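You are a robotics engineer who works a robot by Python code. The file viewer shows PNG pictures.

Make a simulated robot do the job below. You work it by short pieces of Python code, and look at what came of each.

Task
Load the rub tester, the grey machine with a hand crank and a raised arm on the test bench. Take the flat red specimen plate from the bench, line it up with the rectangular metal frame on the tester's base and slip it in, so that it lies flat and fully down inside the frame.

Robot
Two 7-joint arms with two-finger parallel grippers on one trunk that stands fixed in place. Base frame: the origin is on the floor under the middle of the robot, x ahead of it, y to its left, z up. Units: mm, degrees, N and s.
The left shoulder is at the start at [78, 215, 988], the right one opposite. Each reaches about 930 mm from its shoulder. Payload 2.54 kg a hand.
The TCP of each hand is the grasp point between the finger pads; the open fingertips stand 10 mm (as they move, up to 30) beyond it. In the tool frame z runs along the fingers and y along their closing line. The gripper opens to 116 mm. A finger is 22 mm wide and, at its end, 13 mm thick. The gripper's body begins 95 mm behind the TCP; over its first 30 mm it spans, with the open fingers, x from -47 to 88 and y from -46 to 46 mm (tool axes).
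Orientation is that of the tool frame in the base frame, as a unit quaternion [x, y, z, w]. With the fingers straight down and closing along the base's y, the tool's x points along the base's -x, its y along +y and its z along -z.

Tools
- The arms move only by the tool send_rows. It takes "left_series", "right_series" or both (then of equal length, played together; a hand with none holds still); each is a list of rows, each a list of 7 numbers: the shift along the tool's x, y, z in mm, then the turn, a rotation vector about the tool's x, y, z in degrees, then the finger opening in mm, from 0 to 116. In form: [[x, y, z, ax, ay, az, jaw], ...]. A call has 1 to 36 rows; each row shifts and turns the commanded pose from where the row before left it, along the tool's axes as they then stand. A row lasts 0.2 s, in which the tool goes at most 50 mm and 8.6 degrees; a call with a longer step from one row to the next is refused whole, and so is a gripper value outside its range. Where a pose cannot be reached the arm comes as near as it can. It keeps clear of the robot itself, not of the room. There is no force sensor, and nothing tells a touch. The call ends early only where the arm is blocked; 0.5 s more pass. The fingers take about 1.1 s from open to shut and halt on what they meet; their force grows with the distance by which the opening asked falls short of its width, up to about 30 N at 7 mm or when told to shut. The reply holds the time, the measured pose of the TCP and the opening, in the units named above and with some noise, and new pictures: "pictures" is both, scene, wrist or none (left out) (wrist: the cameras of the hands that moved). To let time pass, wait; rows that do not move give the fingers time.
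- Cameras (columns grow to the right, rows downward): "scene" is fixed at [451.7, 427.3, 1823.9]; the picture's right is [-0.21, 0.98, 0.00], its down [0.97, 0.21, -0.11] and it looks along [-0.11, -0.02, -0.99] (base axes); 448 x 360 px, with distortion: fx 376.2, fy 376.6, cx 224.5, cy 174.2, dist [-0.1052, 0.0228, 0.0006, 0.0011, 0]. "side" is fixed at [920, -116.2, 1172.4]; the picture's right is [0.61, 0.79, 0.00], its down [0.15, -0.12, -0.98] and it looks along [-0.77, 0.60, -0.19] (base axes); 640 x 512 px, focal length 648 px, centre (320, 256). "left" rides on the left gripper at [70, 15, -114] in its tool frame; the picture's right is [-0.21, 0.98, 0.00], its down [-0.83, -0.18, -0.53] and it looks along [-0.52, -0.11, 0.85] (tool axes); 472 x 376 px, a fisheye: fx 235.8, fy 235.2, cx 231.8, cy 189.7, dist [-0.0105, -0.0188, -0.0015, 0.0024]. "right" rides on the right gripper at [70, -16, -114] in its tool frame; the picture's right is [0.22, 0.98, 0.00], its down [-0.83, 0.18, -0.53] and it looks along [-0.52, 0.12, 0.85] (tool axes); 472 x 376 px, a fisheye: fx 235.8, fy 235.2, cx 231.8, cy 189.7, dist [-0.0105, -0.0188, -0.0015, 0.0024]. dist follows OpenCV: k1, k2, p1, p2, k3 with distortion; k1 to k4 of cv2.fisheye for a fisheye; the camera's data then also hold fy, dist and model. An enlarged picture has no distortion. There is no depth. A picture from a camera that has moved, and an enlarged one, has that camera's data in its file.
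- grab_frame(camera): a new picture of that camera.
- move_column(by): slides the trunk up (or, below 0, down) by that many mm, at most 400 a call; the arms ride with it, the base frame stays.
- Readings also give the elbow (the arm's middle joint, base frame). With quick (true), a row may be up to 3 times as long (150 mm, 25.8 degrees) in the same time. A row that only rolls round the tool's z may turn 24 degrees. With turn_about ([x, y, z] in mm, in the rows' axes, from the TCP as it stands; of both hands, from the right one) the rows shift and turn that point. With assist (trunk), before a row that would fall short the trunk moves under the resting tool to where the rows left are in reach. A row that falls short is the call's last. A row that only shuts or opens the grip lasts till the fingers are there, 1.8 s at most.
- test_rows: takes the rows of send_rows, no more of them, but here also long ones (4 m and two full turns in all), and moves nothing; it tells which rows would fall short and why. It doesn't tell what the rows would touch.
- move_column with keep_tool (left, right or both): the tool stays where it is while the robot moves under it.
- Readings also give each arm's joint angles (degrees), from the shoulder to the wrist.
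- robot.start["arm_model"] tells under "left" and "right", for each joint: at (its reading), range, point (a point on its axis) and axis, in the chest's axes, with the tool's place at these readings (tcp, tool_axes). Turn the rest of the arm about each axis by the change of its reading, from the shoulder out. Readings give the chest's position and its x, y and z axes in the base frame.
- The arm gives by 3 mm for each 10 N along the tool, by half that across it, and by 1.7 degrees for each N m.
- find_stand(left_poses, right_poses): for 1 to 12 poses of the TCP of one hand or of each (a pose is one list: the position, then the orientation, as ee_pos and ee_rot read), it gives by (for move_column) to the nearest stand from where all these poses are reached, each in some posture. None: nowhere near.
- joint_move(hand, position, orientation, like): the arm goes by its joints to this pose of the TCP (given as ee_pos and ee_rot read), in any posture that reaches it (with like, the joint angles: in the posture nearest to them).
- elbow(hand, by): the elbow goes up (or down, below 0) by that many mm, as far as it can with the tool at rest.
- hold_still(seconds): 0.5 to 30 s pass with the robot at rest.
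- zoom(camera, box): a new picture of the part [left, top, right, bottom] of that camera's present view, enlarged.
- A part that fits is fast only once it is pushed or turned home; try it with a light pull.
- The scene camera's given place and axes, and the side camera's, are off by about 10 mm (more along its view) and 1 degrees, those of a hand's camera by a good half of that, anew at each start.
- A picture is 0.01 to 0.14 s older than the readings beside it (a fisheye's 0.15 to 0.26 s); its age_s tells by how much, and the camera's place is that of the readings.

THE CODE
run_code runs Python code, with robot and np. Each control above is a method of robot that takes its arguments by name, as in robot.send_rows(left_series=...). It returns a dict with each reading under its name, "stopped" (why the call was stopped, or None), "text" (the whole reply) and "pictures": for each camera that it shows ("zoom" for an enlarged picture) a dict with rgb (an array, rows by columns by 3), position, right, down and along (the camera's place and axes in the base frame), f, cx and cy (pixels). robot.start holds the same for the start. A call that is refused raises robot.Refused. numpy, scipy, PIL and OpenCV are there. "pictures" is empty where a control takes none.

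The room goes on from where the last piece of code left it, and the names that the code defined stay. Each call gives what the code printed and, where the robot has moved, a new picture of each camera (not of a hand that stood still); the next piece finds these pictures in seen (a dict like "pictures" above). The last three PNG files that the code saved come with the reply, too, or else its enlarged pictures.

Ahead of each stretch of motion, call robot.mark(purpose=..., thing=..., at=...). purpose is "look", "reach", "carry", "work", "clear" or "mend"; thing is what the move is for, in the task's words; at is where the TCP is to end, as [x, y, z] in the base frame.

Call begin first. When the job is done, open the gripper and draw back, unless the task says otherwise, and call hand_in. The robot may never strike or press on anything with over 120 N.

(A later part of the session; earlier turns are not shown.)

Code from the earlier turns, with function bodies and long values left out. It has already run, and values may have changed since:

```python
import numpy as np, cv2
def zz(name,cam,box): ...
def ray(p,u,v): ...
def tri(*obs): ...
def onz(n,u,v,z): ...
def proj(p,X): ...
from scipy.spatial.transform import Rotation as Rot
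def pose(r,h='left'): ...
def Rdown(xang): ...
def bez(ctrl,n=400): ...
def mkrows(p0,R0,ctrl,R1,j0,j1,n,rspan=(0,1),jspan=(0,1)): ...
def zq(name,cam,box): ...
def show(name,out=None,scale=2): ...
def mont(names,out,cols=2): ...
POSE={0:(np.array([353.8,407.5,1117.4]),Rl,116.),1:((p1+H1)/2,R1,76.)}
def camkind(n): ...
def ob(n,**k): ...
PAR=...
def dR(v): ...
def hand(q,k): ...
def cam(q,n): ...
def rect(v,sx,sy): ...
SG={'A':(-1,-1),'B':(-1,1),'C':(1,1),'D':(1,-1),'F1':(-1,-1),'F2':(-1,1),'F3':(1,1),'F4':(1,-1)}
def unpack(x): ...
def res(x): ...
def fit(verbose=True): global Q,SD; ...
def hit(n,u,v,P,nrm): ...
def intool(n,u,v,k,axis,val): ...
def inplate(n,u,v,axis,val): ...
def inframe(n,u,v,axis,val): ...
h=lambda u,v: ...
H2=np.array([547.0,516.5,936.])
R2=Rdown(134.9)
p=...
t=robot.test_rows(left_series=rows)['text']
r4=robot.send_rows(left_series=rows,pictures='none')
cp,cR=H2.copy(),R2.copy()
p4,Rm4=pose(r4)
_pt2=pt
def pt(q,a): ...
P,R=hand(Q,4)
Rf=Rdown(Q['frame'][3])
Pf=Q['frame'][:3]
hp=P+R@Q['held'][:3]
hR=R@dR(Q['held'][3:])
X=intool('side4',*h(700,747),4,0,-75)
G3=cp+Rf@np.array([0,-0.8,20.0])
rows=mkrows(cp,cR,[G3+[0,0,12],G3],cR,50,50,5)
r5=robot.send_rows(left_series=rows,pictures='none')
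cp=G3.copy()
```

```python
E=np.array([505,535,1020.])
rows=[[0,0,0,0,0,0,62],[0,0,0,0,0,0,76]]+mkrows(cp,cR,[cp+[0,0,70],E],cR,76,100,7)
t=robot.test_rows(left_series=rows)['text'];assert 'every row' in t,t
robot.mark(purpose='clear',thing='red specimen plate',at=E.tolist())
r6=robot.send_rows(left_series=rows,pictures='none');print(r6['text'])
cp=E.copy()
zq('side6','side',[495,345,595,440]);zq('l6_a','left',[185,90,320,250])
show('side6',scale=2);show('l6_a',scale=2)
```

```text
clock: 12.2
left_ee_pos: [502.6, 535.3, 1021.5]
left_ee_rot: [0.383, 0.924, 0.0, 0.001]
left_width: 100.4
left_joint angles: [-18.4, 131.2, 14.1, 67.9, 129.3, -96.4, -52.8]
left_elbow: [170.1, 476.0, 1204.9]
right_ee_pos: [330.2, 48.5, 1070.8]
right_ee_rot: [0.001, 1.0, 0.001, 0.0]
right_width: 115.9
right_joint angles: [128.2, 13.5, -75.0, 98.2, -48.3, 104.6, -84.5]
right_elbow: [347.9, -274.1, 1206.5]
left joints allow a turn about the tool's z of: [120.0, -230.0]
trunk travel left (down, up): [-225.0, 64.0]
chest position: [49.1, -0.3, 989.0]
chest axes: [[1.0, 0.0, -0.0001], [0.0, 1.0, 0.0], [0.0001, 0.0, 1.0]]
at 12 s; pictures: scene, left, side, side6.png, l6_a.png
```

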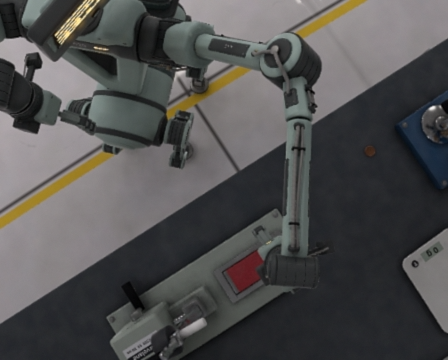

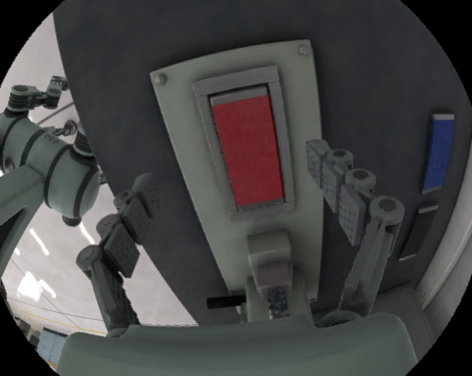

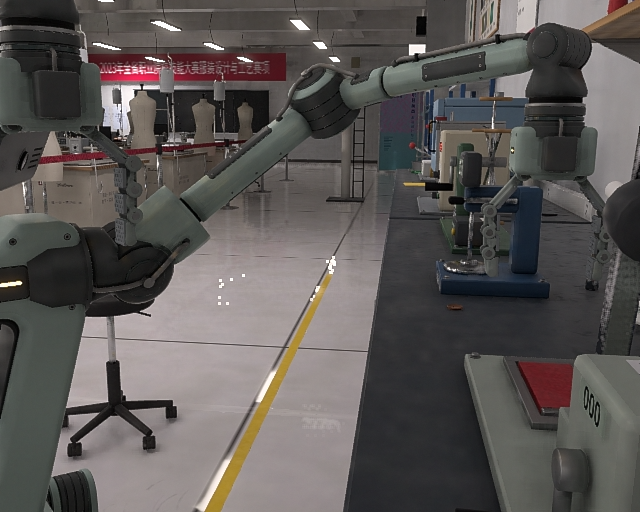

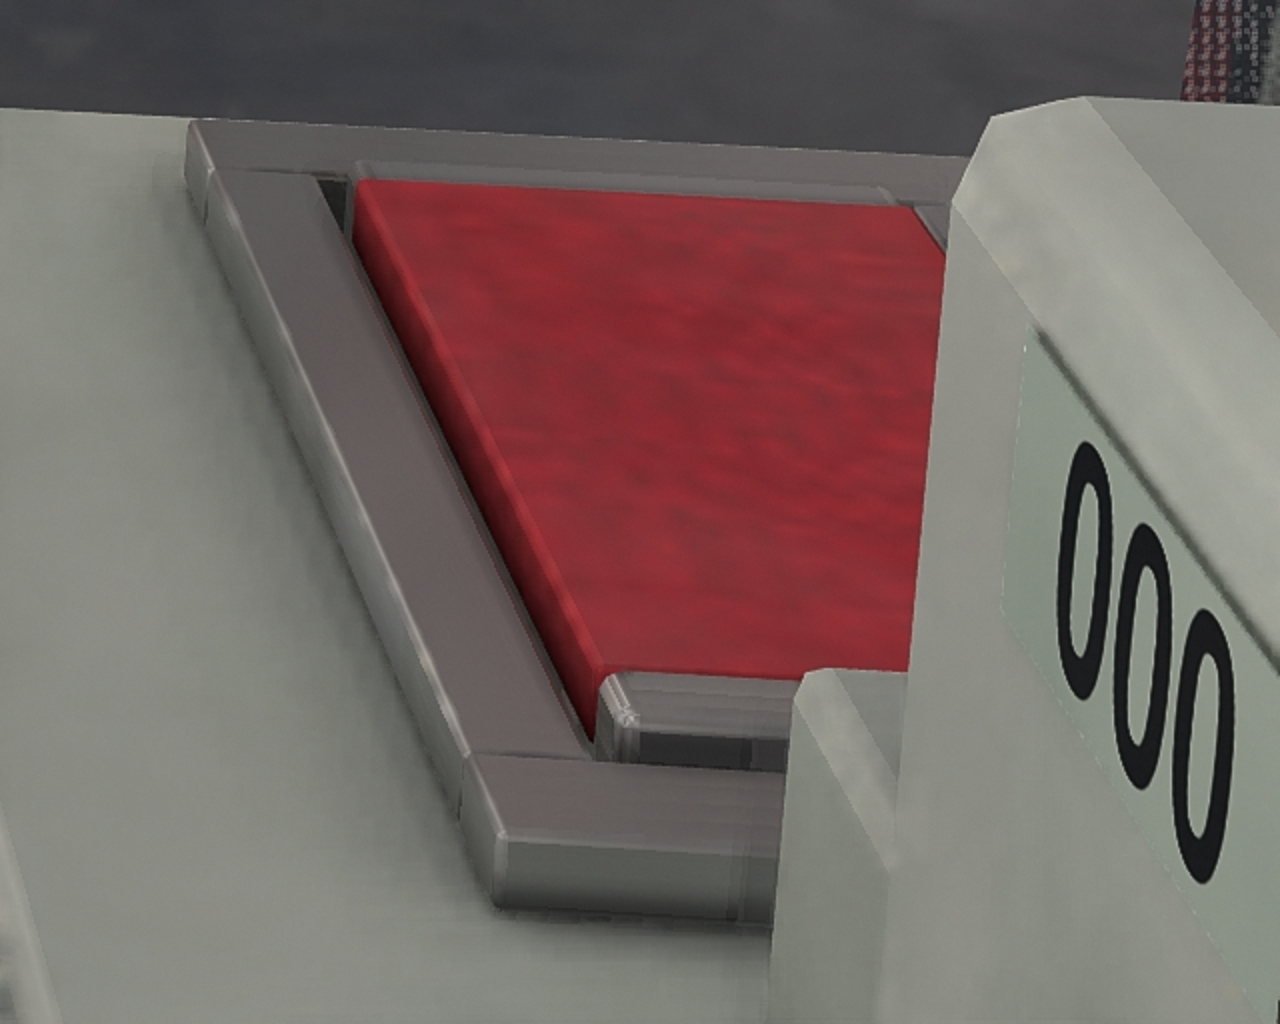

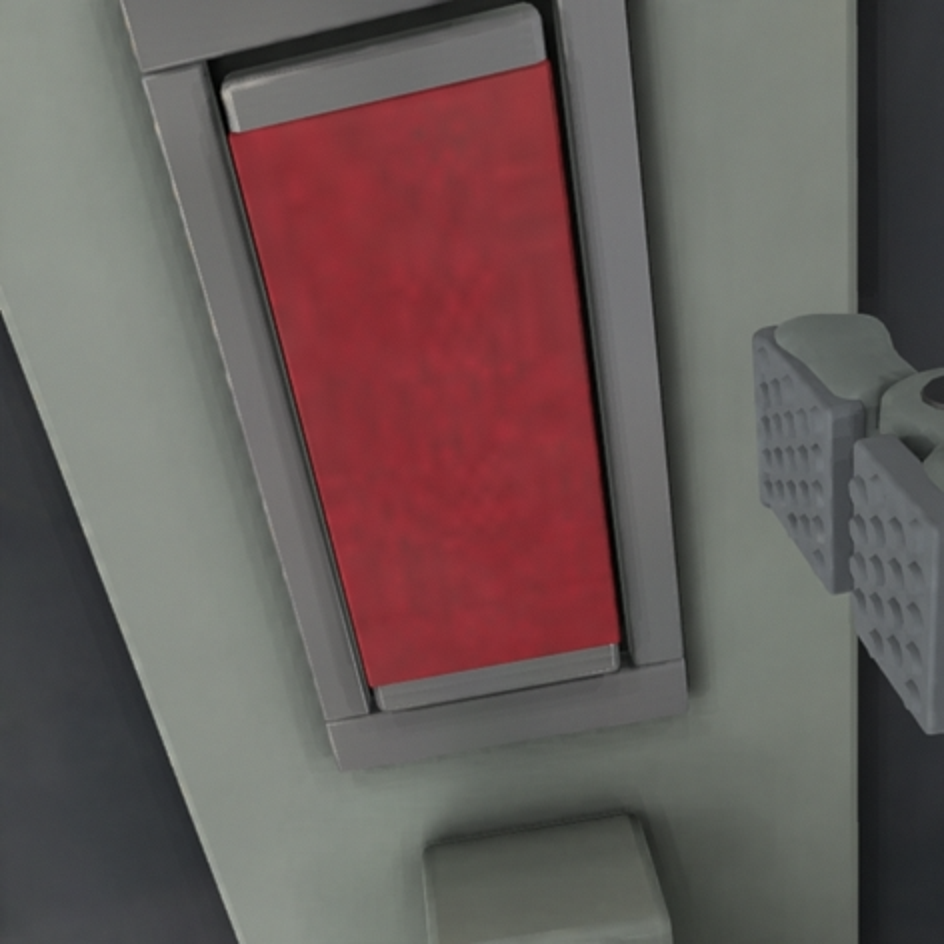

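```python
p6,Rm6=pose(r6)
POSE[6]=((p6+cp)/2,R2,100.);PAR['P6']=(np.zeros(6),[1.5,1,1,.25,.25,.25])
for a in 'ABCD':PAR['e'+a]=(rect(np.r_[Pf+[0,0,4],134.9,131.6,60.3],*SG[a]),None)
PAR['eB']=(PAR['eB'][0],[1,1,50])
ob('l6_a',G4=h(143,74),F4=h(205,61),G1=h(326,722),G2=h(683,659),F1=h(368,714),F2=h(631,666),O1=h(340,770),O2=h(688,709),eD=h(229,134),eC=h(549,60),eA=h(370,687),eB=h(621,642))
ob('side6',eD=h(362,180),eC=h(913,208),eA=h(604,666),F4=h(317,177),F1=h(595,761),G1=h(467,753),G4=h(211,170))
fit();Rf=Rdown(Q['frame'][3]);Pf=Q['frame'][:3]
for a in 'ABCD':print(a,Rf.T@(Q['e'+a]-Pf))
```

```text
left [-0.55  1.02 -1.85  0.35  0.1   0.02] +- [0.73 0.37 4.04 0.13 0.13 0.06]
side [ 1.09  3.16  1.56 -0.16  0.09 -0.59] +- [1.96 4.1  2.84 0.08 0.11 0.11]
scene [ 1.5  -2.93 13.39  0.38 -0.74 -0.43] +- [7.22 7.35 5.52 0.44 0.44 0.2 ]
P0 [-0.49 -0.4  -0.46 -0.01  0.07 -0.02] +- [0.65 0.67 0.67 0.08 0.11 0.08]
P1 [ 0.15  0.28  0.05 -0.15  0.01  0.  ] +- [0.52 0.52 0.45 0.16 0.09 0.08]
plate [315.67 628.83 868.75 132.95 131.49  60.3 ] +- [0.69 0.66 4.11 0.13 0.48 0.27]
frame [545.78 516.29 884.55 134.87 156.04  66.45] +- [0.78 0.71 4.11 0.12 0.63 0.32]
b1 [413.94 537.73 877.51] +- [0.64 0.66 4.11]
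b2 [524.74 648.08 876.97] +- [1.48 0.86 4.26]
btn [201.88 746.8  860.93] +- [1.24 1.38 4.18]
jx [12.7] +- [0.72]
J0 [ 72.2  -63.23  71.67 -39.05  70.98 -15.04] +- [0.35 4.05 0.36 4.06 0.42 4.07]
J1 [ 52.06 -47.76  51.39 -23.81  50.65   0.24] +- [0.26 4.05 0.24 4.06 0.22 4.07]
P2 [-0.26 -0.19  0.02 -0.13  0.   -0.05] +- [0.55 0.56 0.5  0.19 0.14 0.13]
P4 [0.37 0.95 1.59 0.18 0.42 0.13] +- [0.76 0.66 0.68 0.25 0.3  0.13]
held [-0.48 -0.07 25.79 -0.51 -0.76  0.16] +- [0.62 0.24 4.1  0.85 0.45 0.19]
fo [ 89.32 189.65] +- [0.37 0.83]
J4 [ 44.02 -43.58  43.4  -19.84  42.6    4.37] +- [0.75 4.12 0.67 4.13 0.6  4.14]
P6 [ 1.94 -0.29 -0.66  0.04 -0.02  0.13] +- [0.91 0.69 0.91 0.22 0.23 0.16]
eA [571.39 447.3  889.41] +- [0.96 1.06 4.13]
eB [613.7  490.69 890.2 ] +- [0.92 0.83 4.62]
eC [520.65 583.51 889.06] +- [0.84 0.82 4.13]
eD [478.02 540.8  888.97] +- [0.79 0.81 4.12]
rms 1.1746794605852342
l0_a A [1.47 2.65]
side_plate C [0.   3.19]
l1_fL J12mp [ 4.15 -0.92]
l2_b A [-1.93  3.26]
l2_b B [1.89 3.18]
l4_a F4 [-7.09 -1.01]
l4_a F3 [ 2.64 -1.26]
side4 H4A [-2.73 -7.66]
side_fb O1 [-0.92 -2.67]
A [-66.96 -30.51  -4.86]
B [-66.06  30.09  -5.66]
C [65.37 29.61 -4.51]
D [ 65.17 -30.72  -4.42]
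at 12 s; pictures: none, as the robot has not moved
```

Request:
hand_in()

```text
Handed in.
```

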